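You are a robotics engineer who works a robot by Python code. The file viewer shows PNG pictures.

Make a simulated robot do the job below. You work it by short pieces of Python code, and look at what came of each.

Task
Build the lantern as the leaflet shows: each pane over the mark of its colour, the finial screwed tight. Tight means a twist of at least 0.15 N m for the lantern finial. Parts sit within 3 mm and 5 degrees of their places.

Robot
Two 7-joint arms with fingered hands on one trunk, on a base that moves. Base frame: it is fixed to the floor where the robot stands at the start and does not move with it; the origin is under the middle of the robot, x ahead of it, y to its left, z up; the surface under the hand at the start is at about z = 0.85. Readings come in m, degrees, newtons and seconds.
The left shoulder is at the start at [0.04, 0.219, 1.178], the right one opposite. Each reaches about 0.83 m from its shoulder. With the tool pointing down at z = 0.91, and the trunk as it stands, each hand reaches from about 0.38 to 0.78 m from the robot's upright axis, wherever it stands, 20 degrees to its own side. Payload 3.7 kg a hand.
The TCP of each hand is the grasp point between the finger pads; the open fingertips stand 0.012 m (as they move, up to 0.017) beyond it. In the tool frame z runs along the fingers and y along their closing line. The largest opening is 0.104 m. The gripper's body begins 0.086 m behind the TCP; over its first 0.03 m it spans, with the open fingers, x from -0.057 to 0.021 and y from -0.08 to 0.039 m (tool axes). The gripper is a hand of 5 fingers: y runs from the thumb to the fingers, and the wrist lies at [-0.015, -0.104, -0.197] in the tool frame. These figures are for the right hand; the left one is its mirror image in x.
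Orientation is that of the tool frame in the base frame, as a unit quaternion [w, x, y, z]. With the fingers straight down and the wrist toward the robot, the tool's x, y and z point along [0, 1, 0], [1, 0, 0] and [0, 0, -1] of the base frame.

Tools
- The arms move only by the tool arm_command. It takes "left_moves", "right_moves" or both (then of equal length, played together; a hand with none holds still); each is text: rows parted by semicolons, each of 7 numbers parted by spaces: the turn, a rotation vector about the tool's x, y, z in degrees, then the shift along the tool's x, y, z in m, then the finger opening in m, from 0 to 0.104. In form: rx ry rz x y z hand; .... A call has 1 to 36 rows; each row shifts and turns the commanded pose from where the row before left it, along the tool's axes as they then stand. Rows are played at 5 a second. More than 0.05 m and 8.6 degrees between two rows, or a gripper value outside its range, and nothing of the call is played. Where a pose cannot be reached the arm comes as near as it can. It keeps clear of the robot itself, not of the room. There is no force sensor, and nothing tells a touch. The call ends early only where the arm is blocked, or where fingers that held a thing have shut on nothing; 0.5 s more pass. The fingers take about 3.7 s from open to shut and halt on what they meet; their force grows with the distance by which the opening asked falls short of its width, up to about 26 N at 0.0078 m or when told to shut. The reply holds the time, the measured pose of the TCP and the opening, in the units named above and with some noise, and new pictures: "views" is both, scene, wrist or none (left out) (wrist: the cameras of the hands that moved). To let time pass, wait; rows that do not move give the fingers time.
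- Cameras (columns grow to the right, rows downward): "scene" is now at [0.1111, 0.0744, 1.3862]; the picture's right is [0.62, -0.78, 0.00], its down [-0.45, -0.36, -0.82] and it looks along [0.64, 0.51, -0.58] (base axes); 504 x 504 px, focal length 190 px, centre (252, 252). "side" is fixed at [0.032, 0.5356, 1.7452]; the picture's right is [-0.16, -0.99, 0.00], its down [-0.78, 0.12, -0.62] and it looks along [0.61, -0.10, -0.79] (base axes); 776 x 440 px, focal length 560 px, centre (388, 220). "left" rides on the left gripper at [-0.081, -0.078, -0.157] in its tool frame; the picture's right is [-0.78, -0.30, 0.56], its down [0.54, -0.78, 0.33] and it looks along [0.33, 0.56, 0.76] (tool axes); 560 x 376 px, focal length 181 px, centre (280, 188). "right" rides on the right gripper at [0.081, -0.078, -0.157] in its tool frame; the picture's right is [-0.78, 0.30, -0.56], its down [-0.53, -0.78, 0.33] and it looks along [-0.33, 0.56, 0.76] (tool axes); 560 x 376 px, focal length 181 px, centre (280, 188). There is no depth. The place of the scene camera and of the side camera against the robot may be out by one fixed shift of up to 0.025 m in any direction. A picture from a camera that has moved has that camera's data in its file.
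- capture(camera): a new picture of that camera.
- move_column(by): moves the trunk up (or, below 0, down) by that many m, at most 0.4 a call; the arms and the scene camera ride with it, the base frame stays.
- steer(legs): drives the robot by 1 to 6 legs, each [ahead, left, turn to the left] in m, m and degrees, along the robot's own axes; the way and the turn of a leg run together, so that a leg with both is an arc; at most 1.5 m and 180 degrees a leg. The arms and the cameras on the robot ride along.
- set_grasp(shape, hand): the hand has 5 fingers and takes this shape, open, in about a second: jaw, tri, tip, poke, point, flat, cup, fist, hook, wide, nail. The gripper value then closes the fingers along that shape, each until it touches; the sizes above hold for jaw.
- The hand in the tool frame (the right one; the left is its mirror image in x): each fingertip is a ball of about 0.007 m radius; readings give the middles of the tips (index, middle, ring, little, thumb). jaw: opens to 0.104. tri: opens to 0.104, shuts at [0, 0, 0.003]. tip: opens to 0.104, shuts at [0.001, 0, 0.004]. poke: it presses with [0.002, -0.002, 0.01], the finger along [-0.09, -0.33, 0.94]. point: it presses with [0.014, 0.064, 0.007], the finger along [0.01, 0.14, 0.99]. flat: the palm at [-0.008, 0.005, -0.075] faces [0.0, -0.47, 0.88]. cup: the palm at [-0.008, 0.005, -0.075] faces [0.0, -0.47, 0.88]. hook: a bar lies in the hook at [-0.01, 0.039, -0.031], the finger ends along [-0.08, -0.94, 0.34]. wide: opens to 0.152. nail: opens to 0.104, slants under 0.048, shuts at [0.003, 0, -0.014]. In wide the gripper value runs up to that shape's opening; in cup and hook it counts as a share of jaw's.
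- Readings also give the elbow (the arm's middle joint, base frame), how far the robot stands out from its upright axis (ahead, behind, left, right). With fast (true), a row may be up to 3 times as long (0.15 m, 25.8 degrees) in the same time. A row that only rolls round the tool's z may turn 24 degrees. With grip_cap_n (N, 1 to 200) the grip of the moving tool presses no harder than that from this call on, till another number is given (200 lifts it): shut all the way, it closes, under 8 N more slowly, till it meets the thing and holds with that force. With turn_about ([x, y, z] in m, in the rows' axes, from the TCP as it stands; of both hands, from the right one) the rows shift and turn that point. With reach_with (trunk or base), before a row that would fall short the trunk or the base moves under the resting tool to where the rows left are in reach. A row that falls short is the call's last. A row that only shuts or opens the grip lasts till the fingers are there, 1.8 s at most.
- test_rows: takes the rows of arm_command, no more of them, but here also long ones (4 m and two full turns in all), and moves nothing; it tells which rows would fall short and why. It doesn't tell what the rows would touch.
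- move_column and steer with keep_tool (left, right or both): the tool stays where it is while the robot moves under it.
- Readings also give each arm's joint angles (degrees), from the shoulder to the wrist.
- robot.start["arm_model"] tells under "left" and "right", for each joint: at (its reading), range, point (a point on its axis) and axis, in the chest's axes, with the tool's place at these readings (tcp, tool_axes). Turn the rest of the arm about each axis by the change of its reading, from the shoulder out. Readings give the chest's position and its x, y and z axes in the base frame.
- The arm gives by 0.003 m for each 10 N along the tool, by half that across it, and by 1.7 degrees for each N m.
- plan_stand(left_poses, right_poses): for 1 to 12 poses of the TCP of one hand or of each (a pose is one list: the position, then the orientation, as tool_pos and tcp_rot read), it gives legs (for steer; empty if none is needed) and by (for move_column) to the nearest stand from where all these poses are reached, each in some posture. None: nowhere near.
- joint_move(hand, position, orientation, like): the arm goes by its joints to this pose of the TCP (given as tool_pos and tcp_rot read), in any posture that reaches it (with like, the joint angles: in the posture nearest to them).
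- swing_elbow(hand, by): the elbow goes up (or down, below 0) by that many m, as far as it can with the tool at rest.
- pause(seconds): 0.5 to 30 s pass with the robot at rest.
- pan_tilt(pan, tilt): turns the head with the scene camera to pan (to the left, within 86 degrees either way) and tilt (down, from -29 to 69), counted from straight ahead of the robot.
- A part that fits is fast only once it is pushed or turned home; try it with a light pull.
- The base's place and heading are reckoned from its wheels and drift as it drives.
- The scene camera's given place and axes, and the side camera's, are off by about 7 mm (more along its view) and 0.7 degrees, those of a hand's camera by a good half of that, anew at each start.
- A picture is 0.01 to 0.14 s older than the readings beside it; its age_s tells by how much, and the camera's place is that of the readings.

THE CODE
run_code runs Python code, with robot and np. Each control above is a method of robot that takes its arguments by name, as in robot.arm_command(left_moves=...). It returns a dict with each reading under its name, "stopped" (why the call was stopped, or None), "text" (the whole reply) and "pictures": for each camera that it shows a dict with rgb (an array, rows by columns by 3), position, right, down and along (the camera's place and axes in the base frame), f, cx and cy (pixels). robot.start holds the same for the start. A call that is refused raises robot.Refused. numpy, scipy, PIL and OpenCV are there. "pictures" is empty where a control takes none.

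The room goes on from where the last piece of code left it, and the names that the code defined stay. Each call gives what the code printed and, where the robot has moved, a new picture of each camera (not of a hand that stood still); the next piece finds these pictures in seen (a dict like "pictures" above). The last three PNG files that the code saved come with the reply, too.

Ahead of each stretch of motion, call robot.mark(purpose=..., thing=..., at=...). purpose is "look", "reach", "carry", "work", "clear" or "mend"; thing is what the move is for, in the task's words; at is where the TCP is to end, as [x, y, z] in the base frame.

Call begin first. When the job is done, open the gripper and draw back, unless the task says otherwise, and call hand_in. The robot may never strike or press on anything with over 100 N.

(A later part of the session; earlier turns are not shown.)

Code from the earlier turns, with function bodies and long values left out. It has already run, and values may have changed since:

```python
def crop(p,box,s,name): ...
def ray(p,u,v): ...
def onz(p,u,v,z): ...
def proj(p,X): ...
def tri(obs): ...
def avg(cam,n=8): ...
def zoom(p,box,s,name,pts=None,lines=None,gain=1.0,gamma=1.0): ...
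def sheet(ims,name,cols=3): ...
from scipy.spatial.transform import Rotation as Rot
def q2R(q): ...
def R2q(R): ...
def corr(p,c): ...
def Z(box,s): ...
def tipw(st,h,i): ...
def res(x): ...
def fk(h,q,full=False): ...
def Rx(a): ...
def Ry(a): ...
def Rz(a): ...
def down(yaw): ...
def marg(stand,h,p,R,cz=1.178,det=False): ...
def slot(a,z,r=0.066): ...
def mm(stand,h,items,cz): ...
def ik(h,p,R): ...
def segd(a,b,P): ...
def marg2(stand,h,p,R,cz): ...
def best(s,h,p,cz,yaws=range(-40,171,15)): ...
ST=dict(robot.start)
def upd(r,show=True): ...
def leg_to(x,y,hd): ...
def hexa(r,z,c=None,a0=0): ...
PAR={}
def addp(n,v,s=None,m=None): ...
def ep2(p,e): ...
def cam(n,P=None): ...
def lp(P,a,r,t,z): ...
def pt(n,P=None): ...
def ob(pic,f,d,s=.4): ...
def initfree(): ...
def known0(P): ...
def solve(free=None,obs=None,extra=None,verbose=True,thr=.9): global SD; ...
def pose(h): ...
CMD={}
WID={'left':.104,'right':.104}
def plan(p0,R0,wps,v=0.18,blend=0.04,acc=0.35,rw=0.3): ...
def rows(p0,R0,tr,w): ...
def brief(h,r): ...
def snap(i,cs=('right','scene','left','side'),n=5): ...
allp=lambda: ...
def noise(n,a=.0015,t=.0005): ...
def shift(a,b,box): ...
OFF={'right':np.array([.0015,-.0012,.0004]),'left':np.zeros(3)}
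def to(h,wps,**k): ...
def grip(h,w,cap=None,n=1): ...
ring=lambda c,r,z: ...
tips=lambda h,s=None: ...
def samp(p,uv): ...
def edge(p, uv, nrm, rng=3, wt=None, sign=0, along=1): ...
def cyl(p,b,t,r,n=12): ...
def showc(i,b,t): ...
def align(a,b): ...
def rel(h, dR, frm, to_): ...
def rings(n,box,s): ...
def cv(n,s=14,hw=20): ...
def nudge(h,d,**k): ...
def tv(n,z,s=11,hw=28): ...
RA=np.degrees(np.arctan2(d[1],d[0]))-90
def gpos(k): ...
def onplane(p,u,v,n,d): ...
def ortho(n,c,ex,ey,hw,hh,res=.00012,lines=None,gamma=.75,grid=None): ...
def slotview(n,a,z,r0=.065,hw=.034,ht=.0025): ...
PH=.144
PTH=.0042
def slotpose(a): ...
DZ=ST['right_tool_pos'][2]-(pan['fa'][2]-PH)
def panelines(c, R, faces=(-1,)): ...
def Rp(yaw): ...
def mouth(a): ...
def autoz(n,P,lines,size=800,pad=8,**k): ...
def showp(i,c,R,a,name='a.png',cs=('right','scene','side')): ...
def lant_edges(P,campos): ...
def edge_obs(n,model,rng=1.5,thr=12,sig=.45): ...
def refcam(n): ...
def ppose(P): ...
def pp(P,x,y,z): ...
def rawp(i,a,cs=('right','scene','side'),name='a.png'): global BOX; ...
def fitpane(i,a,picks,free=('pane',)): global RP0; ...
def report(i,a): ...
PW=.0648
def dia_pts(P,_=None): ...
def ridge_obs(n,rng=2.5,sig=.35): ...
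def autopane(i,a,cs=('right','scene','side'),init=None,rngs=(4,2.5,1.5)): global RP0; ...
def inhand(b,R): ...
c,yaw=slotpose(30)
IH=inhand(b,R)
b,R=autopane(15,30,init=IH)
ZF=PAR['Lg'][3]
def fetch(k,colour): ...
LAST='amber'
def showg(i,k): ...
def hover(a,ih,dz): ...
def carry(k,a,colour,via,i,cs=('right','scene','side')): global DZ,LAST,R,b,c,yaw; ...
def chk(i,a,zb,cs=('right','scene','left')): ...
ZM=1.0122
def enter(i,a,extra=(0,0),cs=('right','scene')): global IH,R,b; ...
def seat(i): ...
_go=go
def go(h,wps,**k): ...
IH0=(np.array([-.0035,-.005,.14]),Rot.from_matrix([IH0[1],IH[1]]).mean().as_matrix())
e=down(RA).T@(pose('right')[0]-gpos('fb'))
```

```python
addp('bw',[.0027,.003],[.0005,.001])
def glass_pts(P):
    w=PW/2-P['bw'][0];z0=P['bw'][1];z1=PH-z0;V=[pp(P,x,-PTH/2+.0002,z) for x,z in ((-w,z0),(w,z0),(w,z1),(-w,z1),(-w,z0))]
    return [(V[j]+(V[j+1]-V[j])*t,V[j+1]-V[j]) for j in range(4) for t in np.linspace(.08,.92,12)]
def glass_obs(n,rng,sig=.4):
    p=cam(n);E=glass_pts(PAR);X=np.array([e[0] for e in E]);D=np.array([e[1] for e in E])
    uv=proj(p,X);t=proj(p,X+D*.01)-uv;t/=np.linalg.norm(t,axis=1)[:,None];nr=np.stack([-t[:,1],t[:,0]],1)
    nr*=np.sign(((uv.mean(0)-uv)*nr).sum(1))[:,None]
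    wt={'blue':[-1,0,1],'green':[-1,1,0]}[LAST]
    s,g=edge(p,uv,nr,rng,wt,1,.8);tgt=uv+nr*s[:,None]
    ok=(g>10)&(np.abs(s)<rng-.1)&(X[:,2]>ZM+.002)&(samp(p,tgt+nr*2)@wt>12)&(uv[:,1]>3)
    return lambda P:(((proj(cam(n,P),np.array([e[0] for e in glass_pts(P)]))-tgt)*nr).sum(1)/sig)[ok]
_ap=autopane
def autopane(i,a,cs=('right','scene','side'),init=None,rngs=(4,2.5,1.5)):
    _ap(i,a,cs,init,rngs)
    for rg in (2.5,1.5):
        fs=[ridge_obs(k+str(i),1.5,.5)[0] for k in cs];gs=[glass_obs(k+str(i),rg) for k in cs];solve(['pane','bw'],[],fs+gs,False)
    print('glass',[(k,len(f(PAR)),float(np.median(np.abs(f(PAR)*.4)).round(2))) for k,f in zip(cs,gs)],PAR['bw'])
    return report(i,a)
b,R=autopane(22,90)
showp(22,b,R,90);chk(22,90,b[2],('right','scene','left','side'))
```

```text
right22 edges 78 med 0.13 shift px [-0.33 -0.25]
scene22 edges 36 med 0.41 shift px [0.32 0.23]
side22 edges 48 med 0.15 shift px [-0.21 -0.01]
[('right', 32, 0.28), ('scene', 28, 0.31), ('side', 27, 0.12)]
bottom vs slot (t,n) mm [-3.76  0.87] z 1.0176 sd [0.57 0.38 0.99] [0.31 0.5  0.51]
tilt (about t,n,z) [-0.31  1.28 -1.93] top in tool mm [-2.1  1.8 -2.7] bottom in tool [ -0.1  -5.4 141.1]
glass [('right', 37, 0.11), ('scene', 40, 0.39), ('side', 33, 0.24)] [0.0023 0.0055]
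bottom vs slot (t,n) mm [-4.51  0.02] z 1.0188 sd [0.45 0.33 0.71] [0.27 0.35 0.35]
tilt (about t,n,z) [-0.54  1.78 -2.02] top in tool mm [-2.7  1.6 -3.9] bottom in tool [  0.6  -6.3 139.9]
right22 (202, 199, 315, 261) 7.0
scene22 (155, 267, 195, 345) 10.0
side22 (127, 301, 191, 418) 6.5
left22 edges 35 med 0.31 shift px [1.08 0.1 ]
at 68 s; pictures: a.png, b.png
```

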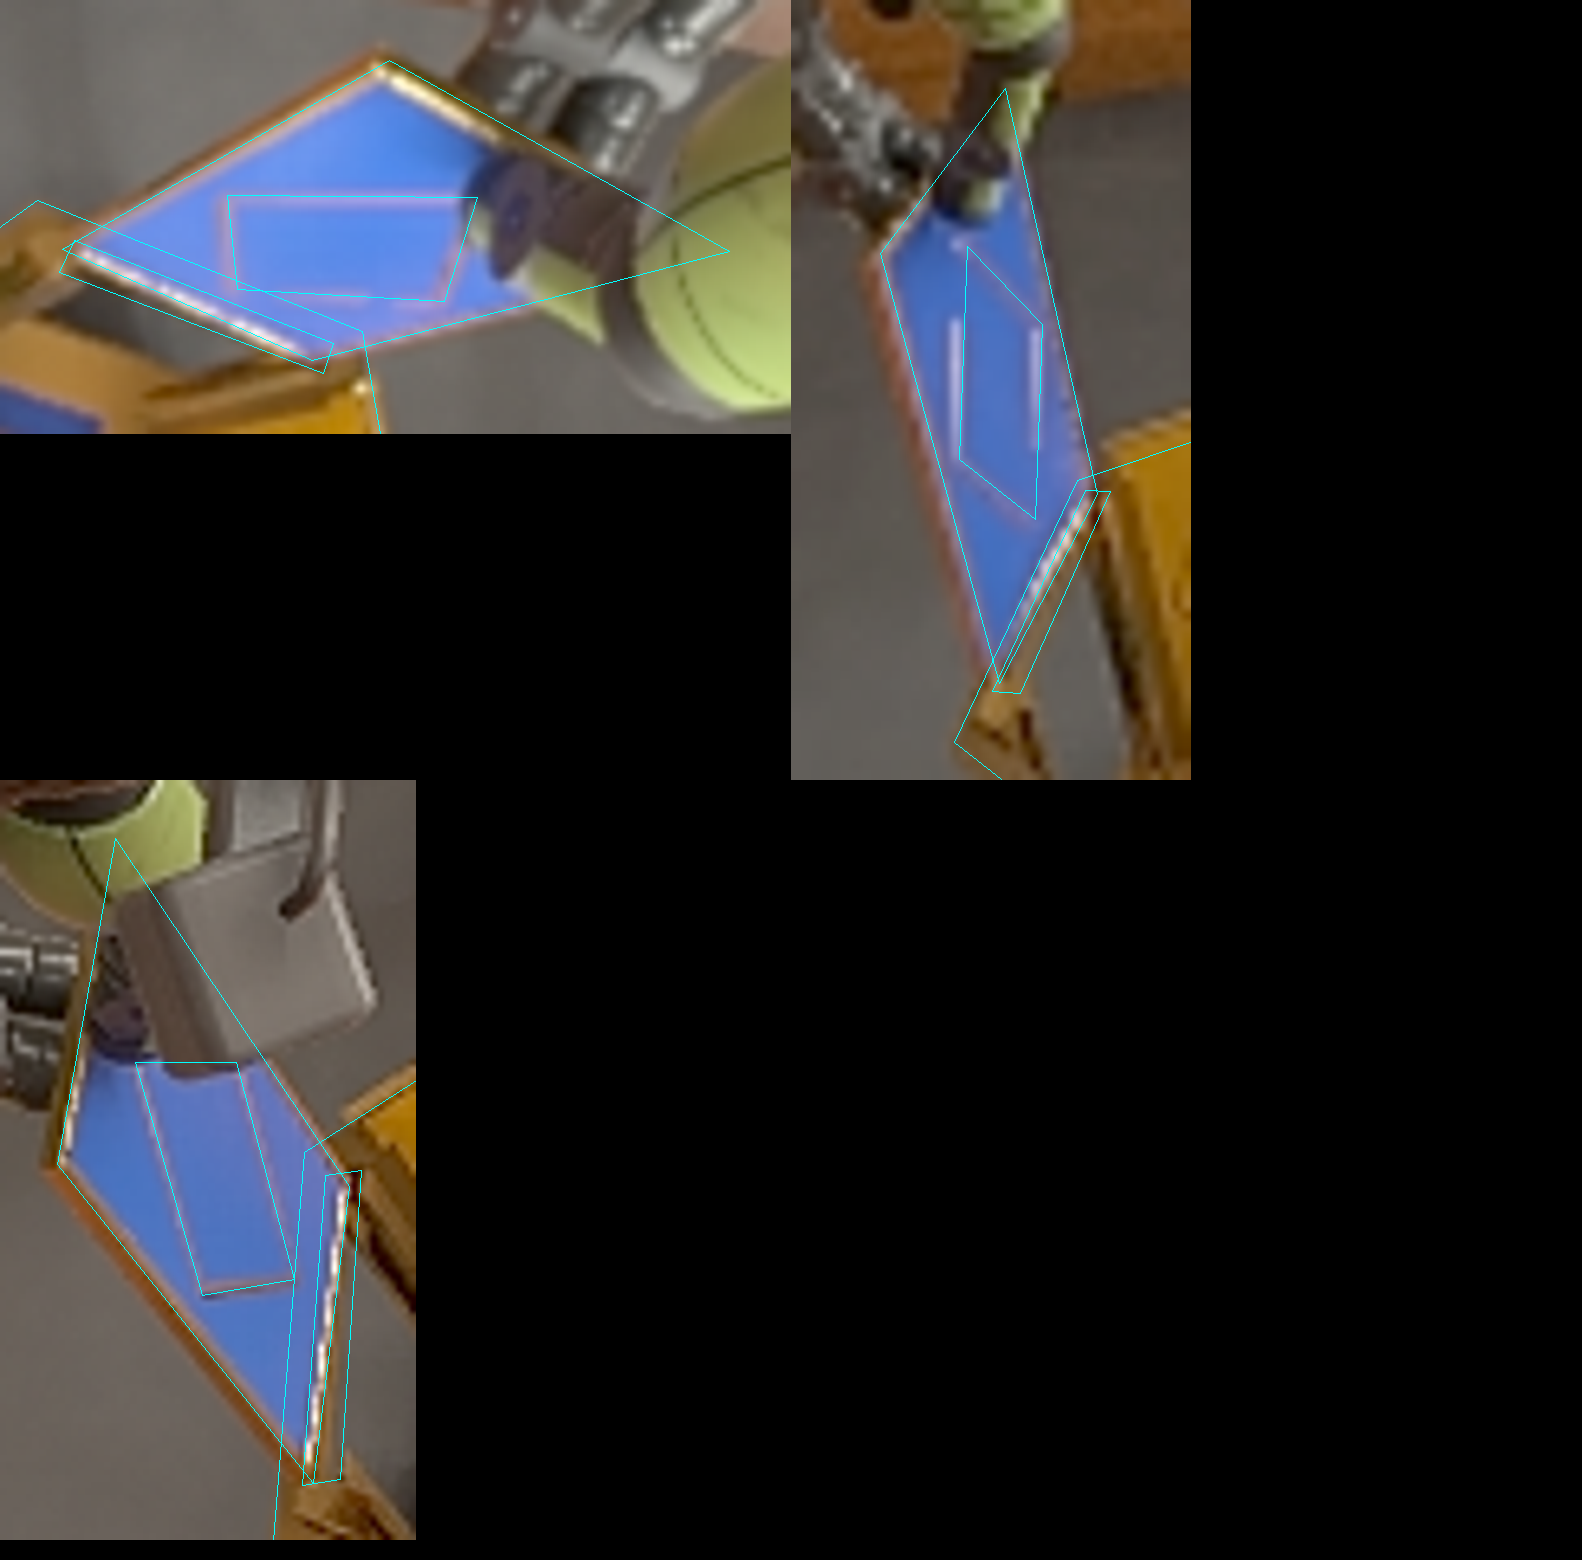

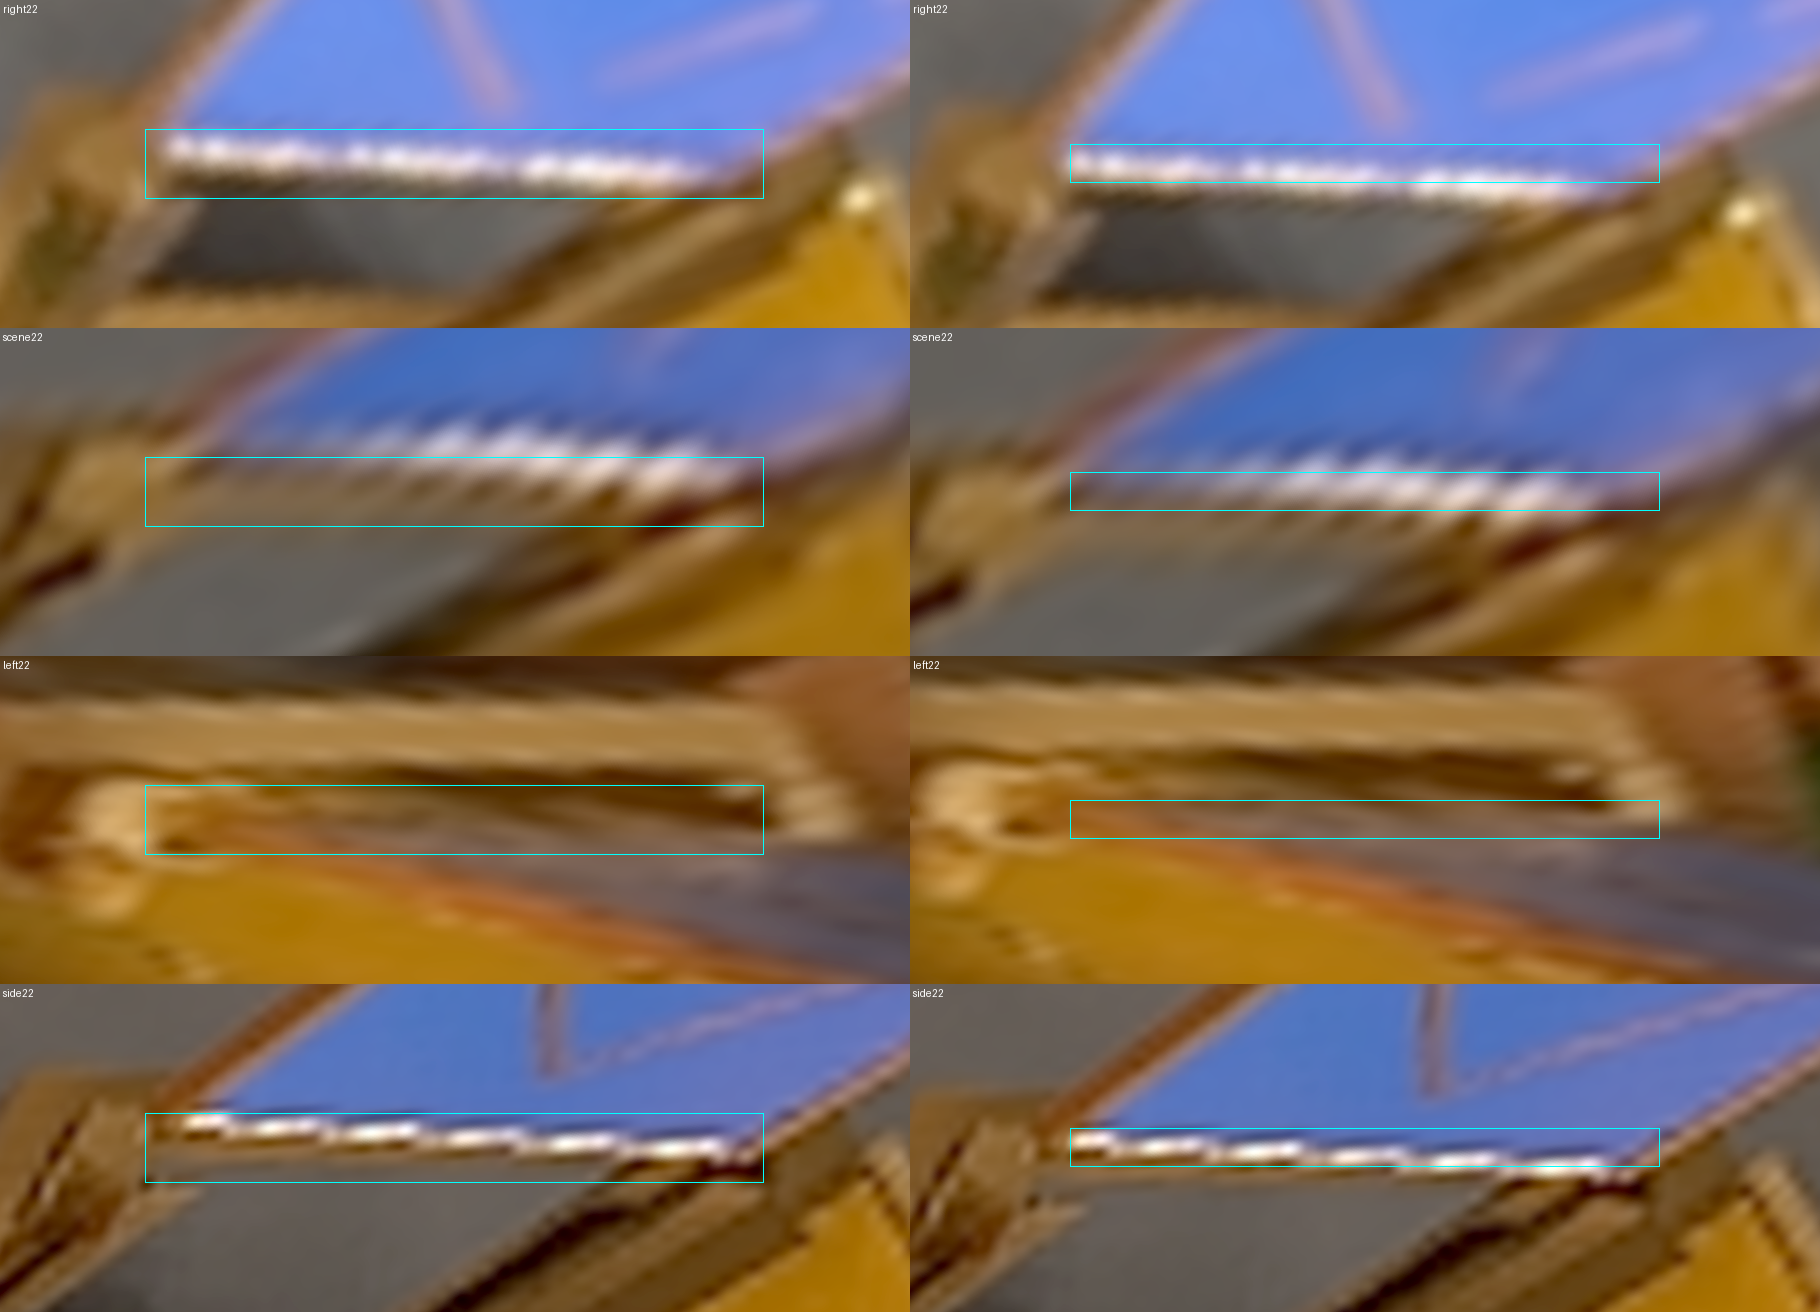

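```python
if enter(23,90,cs=('right','side')): seat(24)
```

```text
right t 70.3 stop None p [0.3678 0.7684 1.138 ] ypr [86.   -3.   -0.58] w 0.002 q [91.9, 28.4, -74.0, 88.5, 89.5, -66.9, 1.6] el [0.3425, 0.3702, 1.2448] chest [-0.1104, 0.5386, 1.2292]
   err mm [-1.4 -1.9  1.7] deg [ 0.09  0.19 -0.31]
right23 edges 74 med 0.16 shift px [-0.21  1.1 ]
side23 edges 45 med 0.12 shift px [-0.22 -0.06]
[('right', 32, 0.46), ('side', 28, 0.42)]
bottom vs slot (t,n) mm [-1.31 -0.03] z 0.9978 sd [0.56 0.55 0.96] [0.42 0.48 0.86]
tilt (about t,n,z) [-0.3   1.76  0.59] top in tool mm [-5.4  3.6 -3.5] bottom in tool [  0.5  -5.  140.1]
glass [('right', 25, 0.13), ('side', 19, 0.13)] [0.002  0.0085]
bottom vs slot (t,n) mm [-0.56 -0.11] z 0.9972 sd [0.57 0.47 1.02] [0.38 0.43 0.66]
tilt (about t,n,z) [-0.36  1.47 -0.43] top in tool mm [-5.4  3.6 -2.9] bottom in tool [ -0.3  -5.  140.8]
right23 (202, 199, 315, 259) 7.0
scene23 (158, 273, 195, 348) 10.5
side23 (136, 308, 193, 420) 7.0
at 70 s; pictures: scene, right, side, a.png
```

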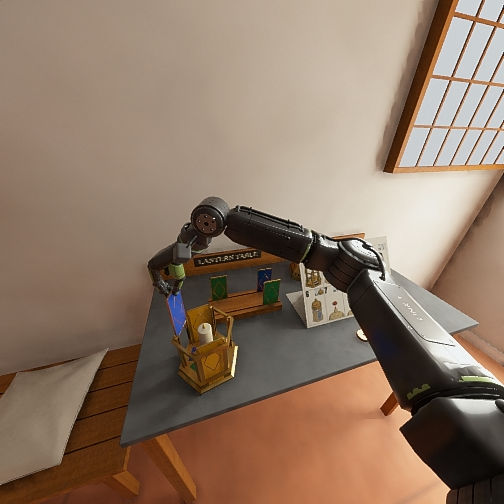

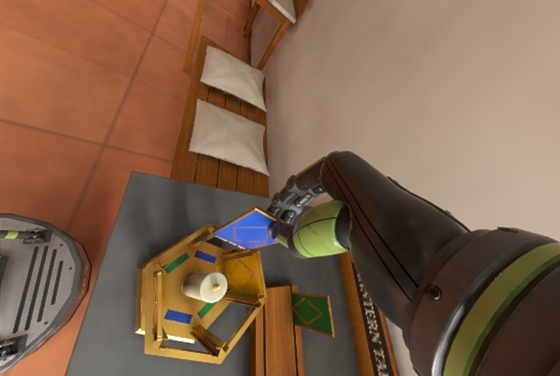

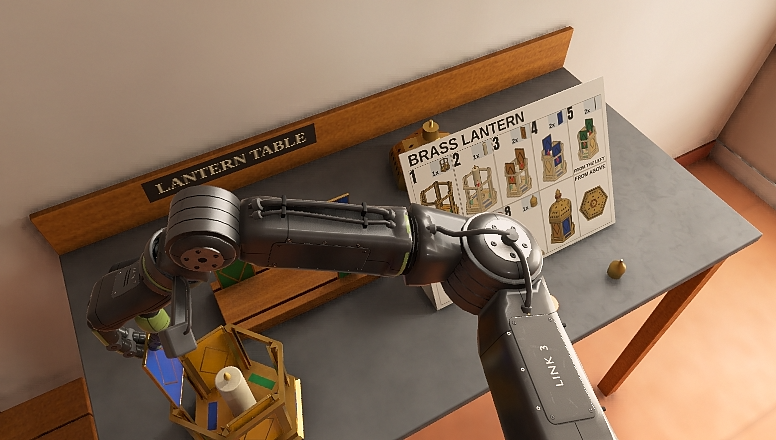

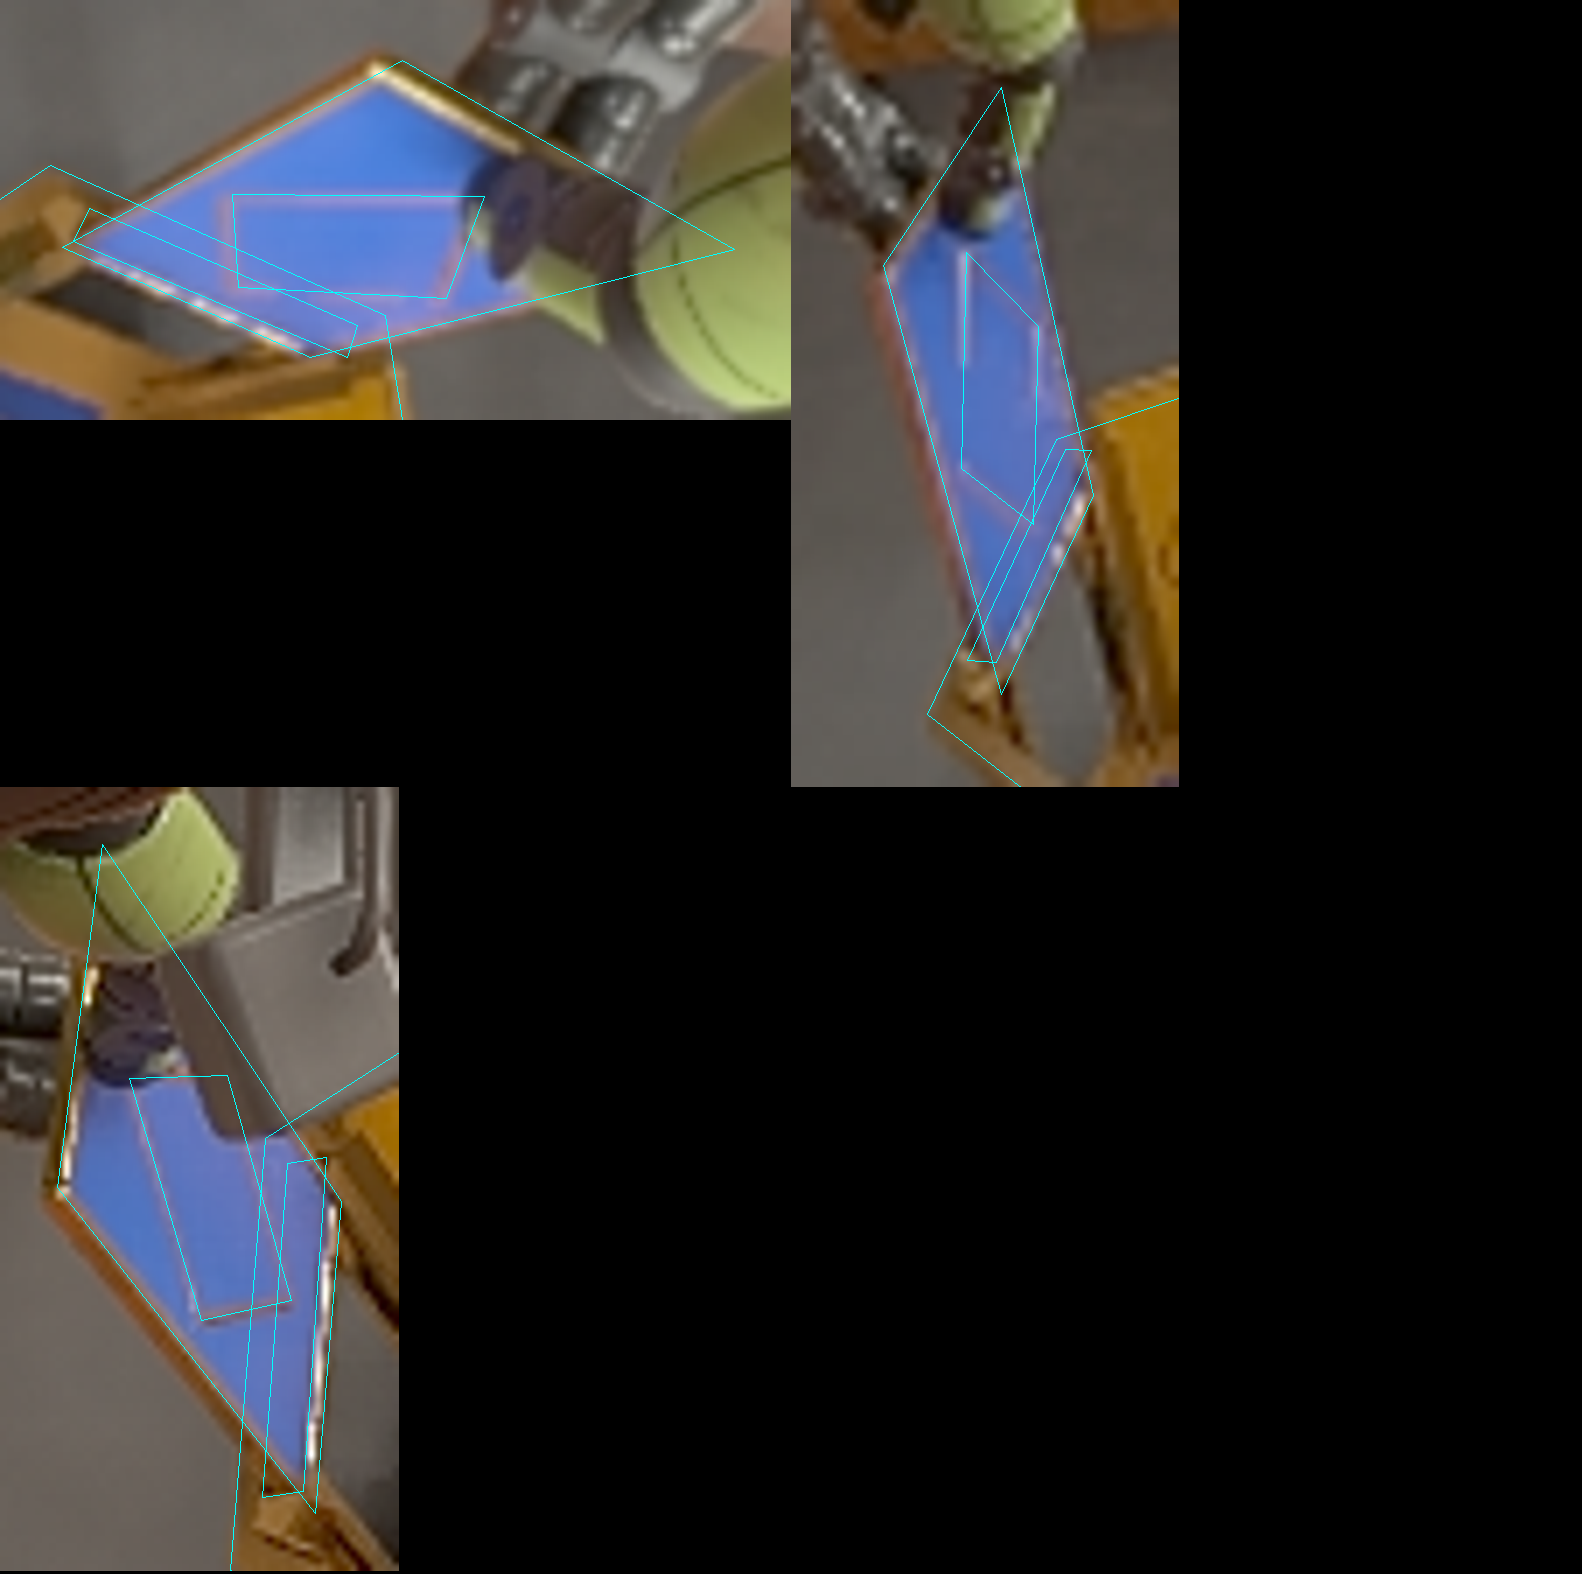

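```python
def topprior(P):
    p,Rt=pose('right');return ((Rt.T@(pp(P,0,0,PH)-p))[:2]-[-.0015,.0003])/.0009
addp('bw',[.0025,.0035],[.0003,.0002])
def autopane(i,a,cs=('right','scene','side'),init=None,rngs=(4,2.5,1.5)):
    _ap(i,a,cs,init,rngs)
    for rg in (2.5,1.5):
        fs=[ridge_obs(k+str(i),1.5,.4)[0] for k in cs];gs=[glass_obs(k+str(i),rg) for k in cs];solve(['pane'],[],fs+gs+[topprior]*2,False)
    print('glass',[(k,len(f(PAR)),float(np.median(np.abs(f(PAR)*.4)).round(2))) for k,f in zip(cs,gs)],PAR['bw'])
    return report(i,a)
def glass_pts(P):
    w=PW/2-P['bw'][0];V=[pp(P,x,-PTH/2,z) for x,z in ((-w,PH),(-w,0),(w,0),(w,PH))]
    return [(V[j]+(V[j+1]-V[j])*t,V[j+1]-V[j]) for j in (0,2) for t in np.linspace(.1,.9,14)]
b,R=autopane(23,90,('right','side'),init=IH)
seat(24)
showp(24,c+[0,0,ZF],RP0,90,cs=('right','scene','side','left'))
```

```text
right23 edges 73 med 0.12 shift px [-0.36  1.15]
side23 edges 44 med 0.13 shift px [-0.2  -0.05]
[('right', 32, 0.41), ('side', 28, 0.36)]
bottom vs slot (t,n) mm [-1.21  0.17] z 0.9978 sd [0.54 0.51 0.94] [0.4  0.46 0.81]
tilt (about t,n,z) [-0.23  1.77  0.37] top in tool mm [-5.5  3.6 -3.5] bottom in tool [  0.4  -4.8 140.1]
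glass [('right', 21, 0.11), ('side', 15, 0.11)] [0.0025 0.0035]
bottom vs slot (t,n) mm [-0.44  0.26] z 0.999 sd [0.49 0.41 0.86] [0.28 0.29 0.27]
tilt (about t,n,z) [ 0.43  0.59 -0.91] top in tool mm [-3.4  2.  -4.8] bottom in tool [ -0.4  -4.6 139. ]
right t 73.1 stop None p [0.3678 0.7697 1.0212] ypr [86.36 -3.01 -0.94] w 0.0021 q [80.8, 30.0, -79.8, 91.4, 80.1, -55.6, 1.4] el [0.3394, 0.3616, 1.1874] chest [-0.111, 0.5381, 1.2291]
   err mm [-0.8 -1.1  5.4] deg [ 0.07 -0.17  0.03]
bottom z by hand 0.8817626294879884 frame shift (array([-0.0075,  0.0218], dtype=float32), 0.992)
right24 (202, 197, 313, 258) 7.0
scene24 (166, 305, 201, 372) 11.5
side24 (165, 350, 214, 447) 8.0
left24 (431, 11, 463, 101) 8.5
at 73 s; pictures: scene, right, side, a.png
```

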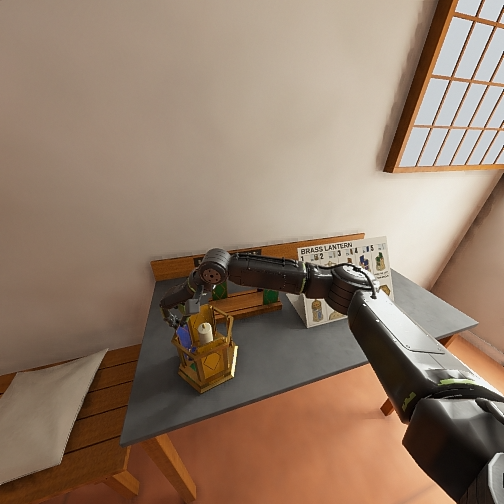

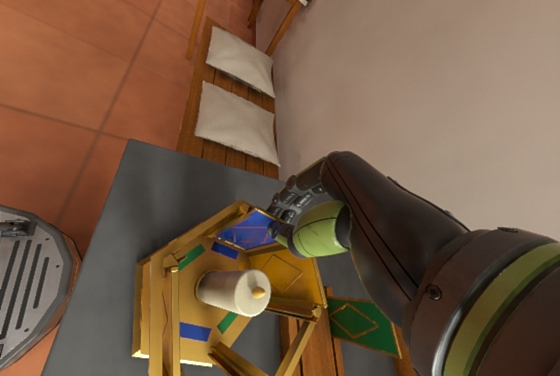

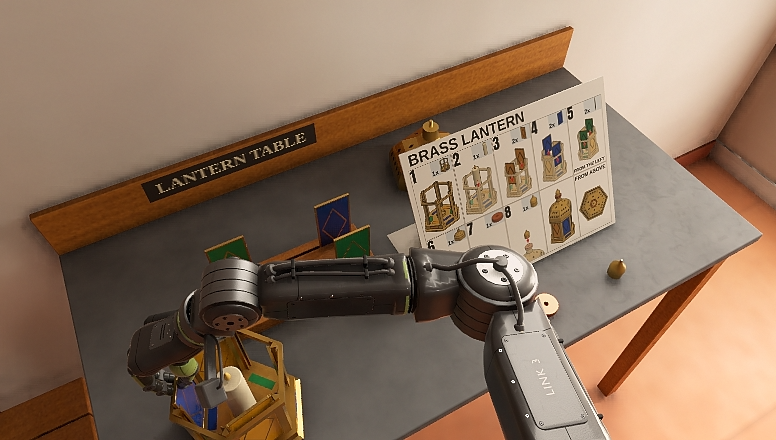

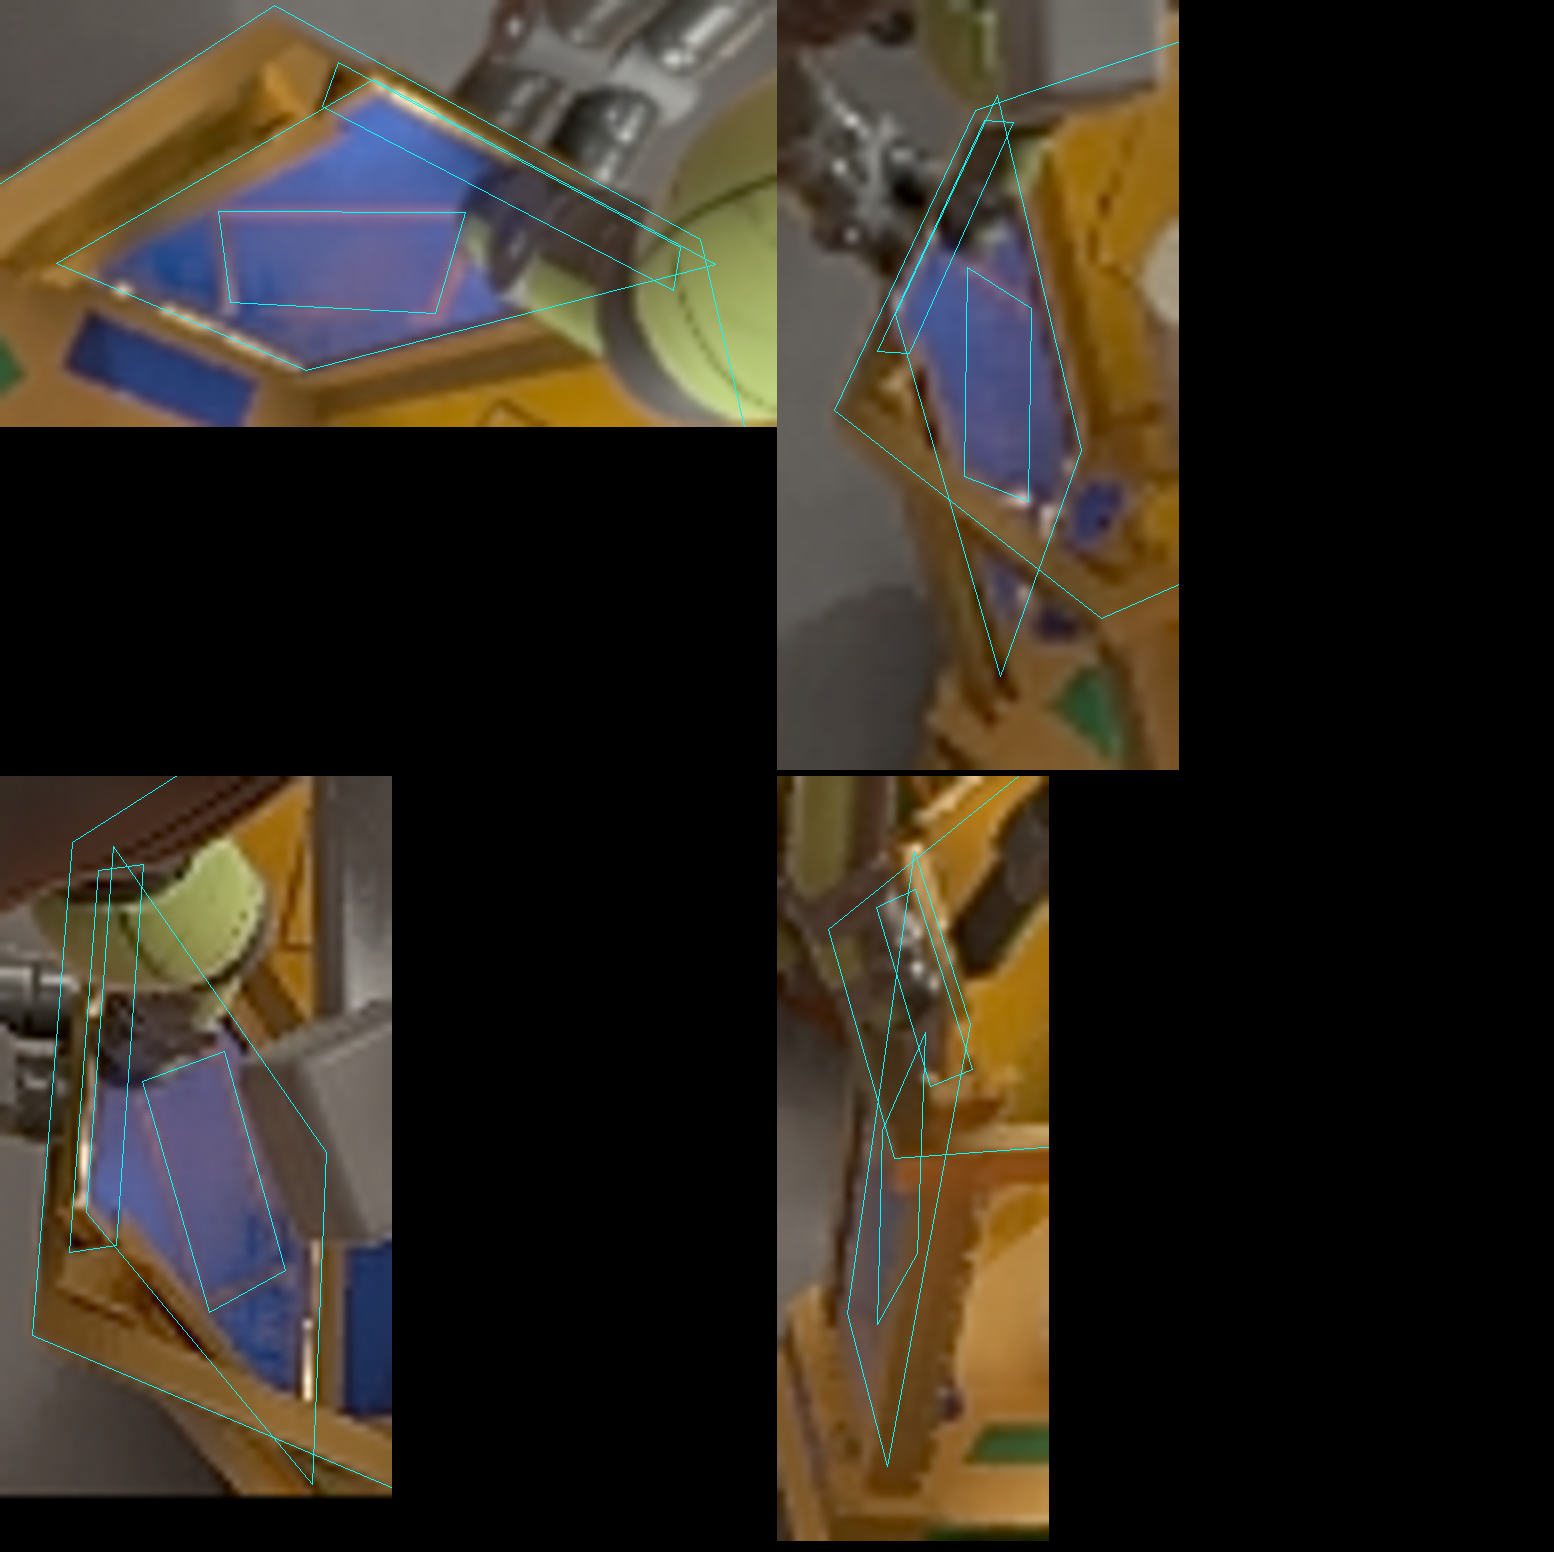

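```python
IH0=(np.array([-.001,-.0055,.14]),Rot.from_matrix([IH0[1],IH[1]]).mean().as_matrix())
OFF['right']=np.array([.0003,-.0013,.0025])
fetch('bb','blue')
snap(25);showg(25,'bb');print('frame shift',shift('side13','side25',(280,415,310,440)))
e=down(RA).T@(pose('right')[0]-gpos('bb'));print(e)
if np.abs(e).max()<.003: carry('bb',270,'blue',(-.05,.06),26,cs=('right','side'))
```

```text
right t 74.6 stop None p [0.3682 0.7698 1.0184] ypr [86.24 -3.02 -1.05] w 0.0217 q [80.7, 30.0, -79.9, 91.4, 79.8, -55.5, 1.6] el [0.3376, 0.3629, 1.1857] chest [-0.1109, 0.5372, 1.2279]
   err mm [-0.4 -1.   2.6] deg [ 0.07 -0.28 -0.09]
   tips [[0.009, 0.0191, 0.0038], [-0.0083, 0.0187, 0.0044], [-0.0251, -0.0076, -0.0587], [-0.0372, -0.0072, -0.0628], [-0.0002, -0.0196, 0.003]]
right t 78.6 stop None p [0.6698 0.5306 0.9991] ypr [16.51 -0.18  0.14] w 0.0214 q [82.7, 39.7, -81.3, 53.5, 65.9, -56.3, 29.5] el [0.3356, 0.3084, 1.199] chest [-0.1101, 0.5361, 1.2292]
   err mm [ 0.6 -1.1  1.3] deg [ 0.18 -0.14  0.01]
right25 (213, 201, 313, 246) 8.0
side25 (306, 185, 357, 250) 12.0
frame shift (array([-0.0044,  0.0459], dtype=float32), 0.992)
[0.0001 0.0004 0.0012]
right t 80.1 stop None p [0.6701 0.5308 0.9986] ypr [16.51 -0.18  0.14] w 0.0 q [82.7, 39.7, -81.3, 53.6, 65.8, -56.3, 29.6] el [0.3356, 0.3084, 1.199] chest [-0.1097, 0.5362, 1.2292]
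   err mm [ 0.9 -0.9  0.8] deg [ 0.18 -0.14  0.01]
   tips [[0.0099, 0.0047, 0.0037], [-0.0093, 0.0068, 0.0034], [-0.0249, -0.0069, -0.0605], [-0.0363, -0.0088, -0.0651], [-0.0003, -0.008, 0.0027]]
right t 84.0 stop None p [0.3659 0.6393 1.156 ] ypr [85.88 -2.99 -0.24] w 0.0 q [91.0, 49.7, -68.2, 105.4, 97.6, -71.5, -1.6] el [0.3259, 0.2523, 1.2386] chest [-0.1109, 0.5367, 1.2284]
   err mm [-0.9 -1.7  1.2] deg [0.21 0.08 0.1 ]
[[0.0099, 0.0047, 0.0037], [-0.0093, 0.0068, 0.0034], [-0.0245, -0.0046, -0.0651], [-0.0368, -0.0055, -0.0699], [-0.0003, -0.008, 0.0027]]
right26 edges 45 med 0.21 shift px [ 0.21 -0.07]
side26 edges 50 med 0.47 shift px [-0.01  0.  ]
[('right', 24, 0.16), ('side', 22, 0.17)]
bottom vs slot (t,n) mm [-0.38  3.58] z 1.0189 sd [0.65 0.48 0.71] [0.34 0.49 0.6 ]
tilt (about t,n,z) [1.07 1.18 6.77] top in tool mm [-5.3  3.2 -6.7] bottom in tool [ -1.5  -2.  137.2]
glass [('right', 15, 0.25), ('side', 18, 0.46)] [0.0025 0.0035]
bottom vs slot (t,n) mm [4.36 4.16] z 1.016 sd [0.57 0.42 0.79] [0.25 0.35 0.39]
tilt (about t,n,z) [ 1.29 -2.27  4.27] top in tool mm [-1.4  2.4 -3.8] bottom in tool [ -6.2  -1.3 140.1]
right26 (200, 203, 313, 261) 7.0
scene26 (213, 269, 238, 347) 10.0
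side26 (245, 288, 287, 403) 6.5
left26 (529, -178, 654, 14) 4.0
at 84 s; pictures: scene, right, side, b.png, a.png
```

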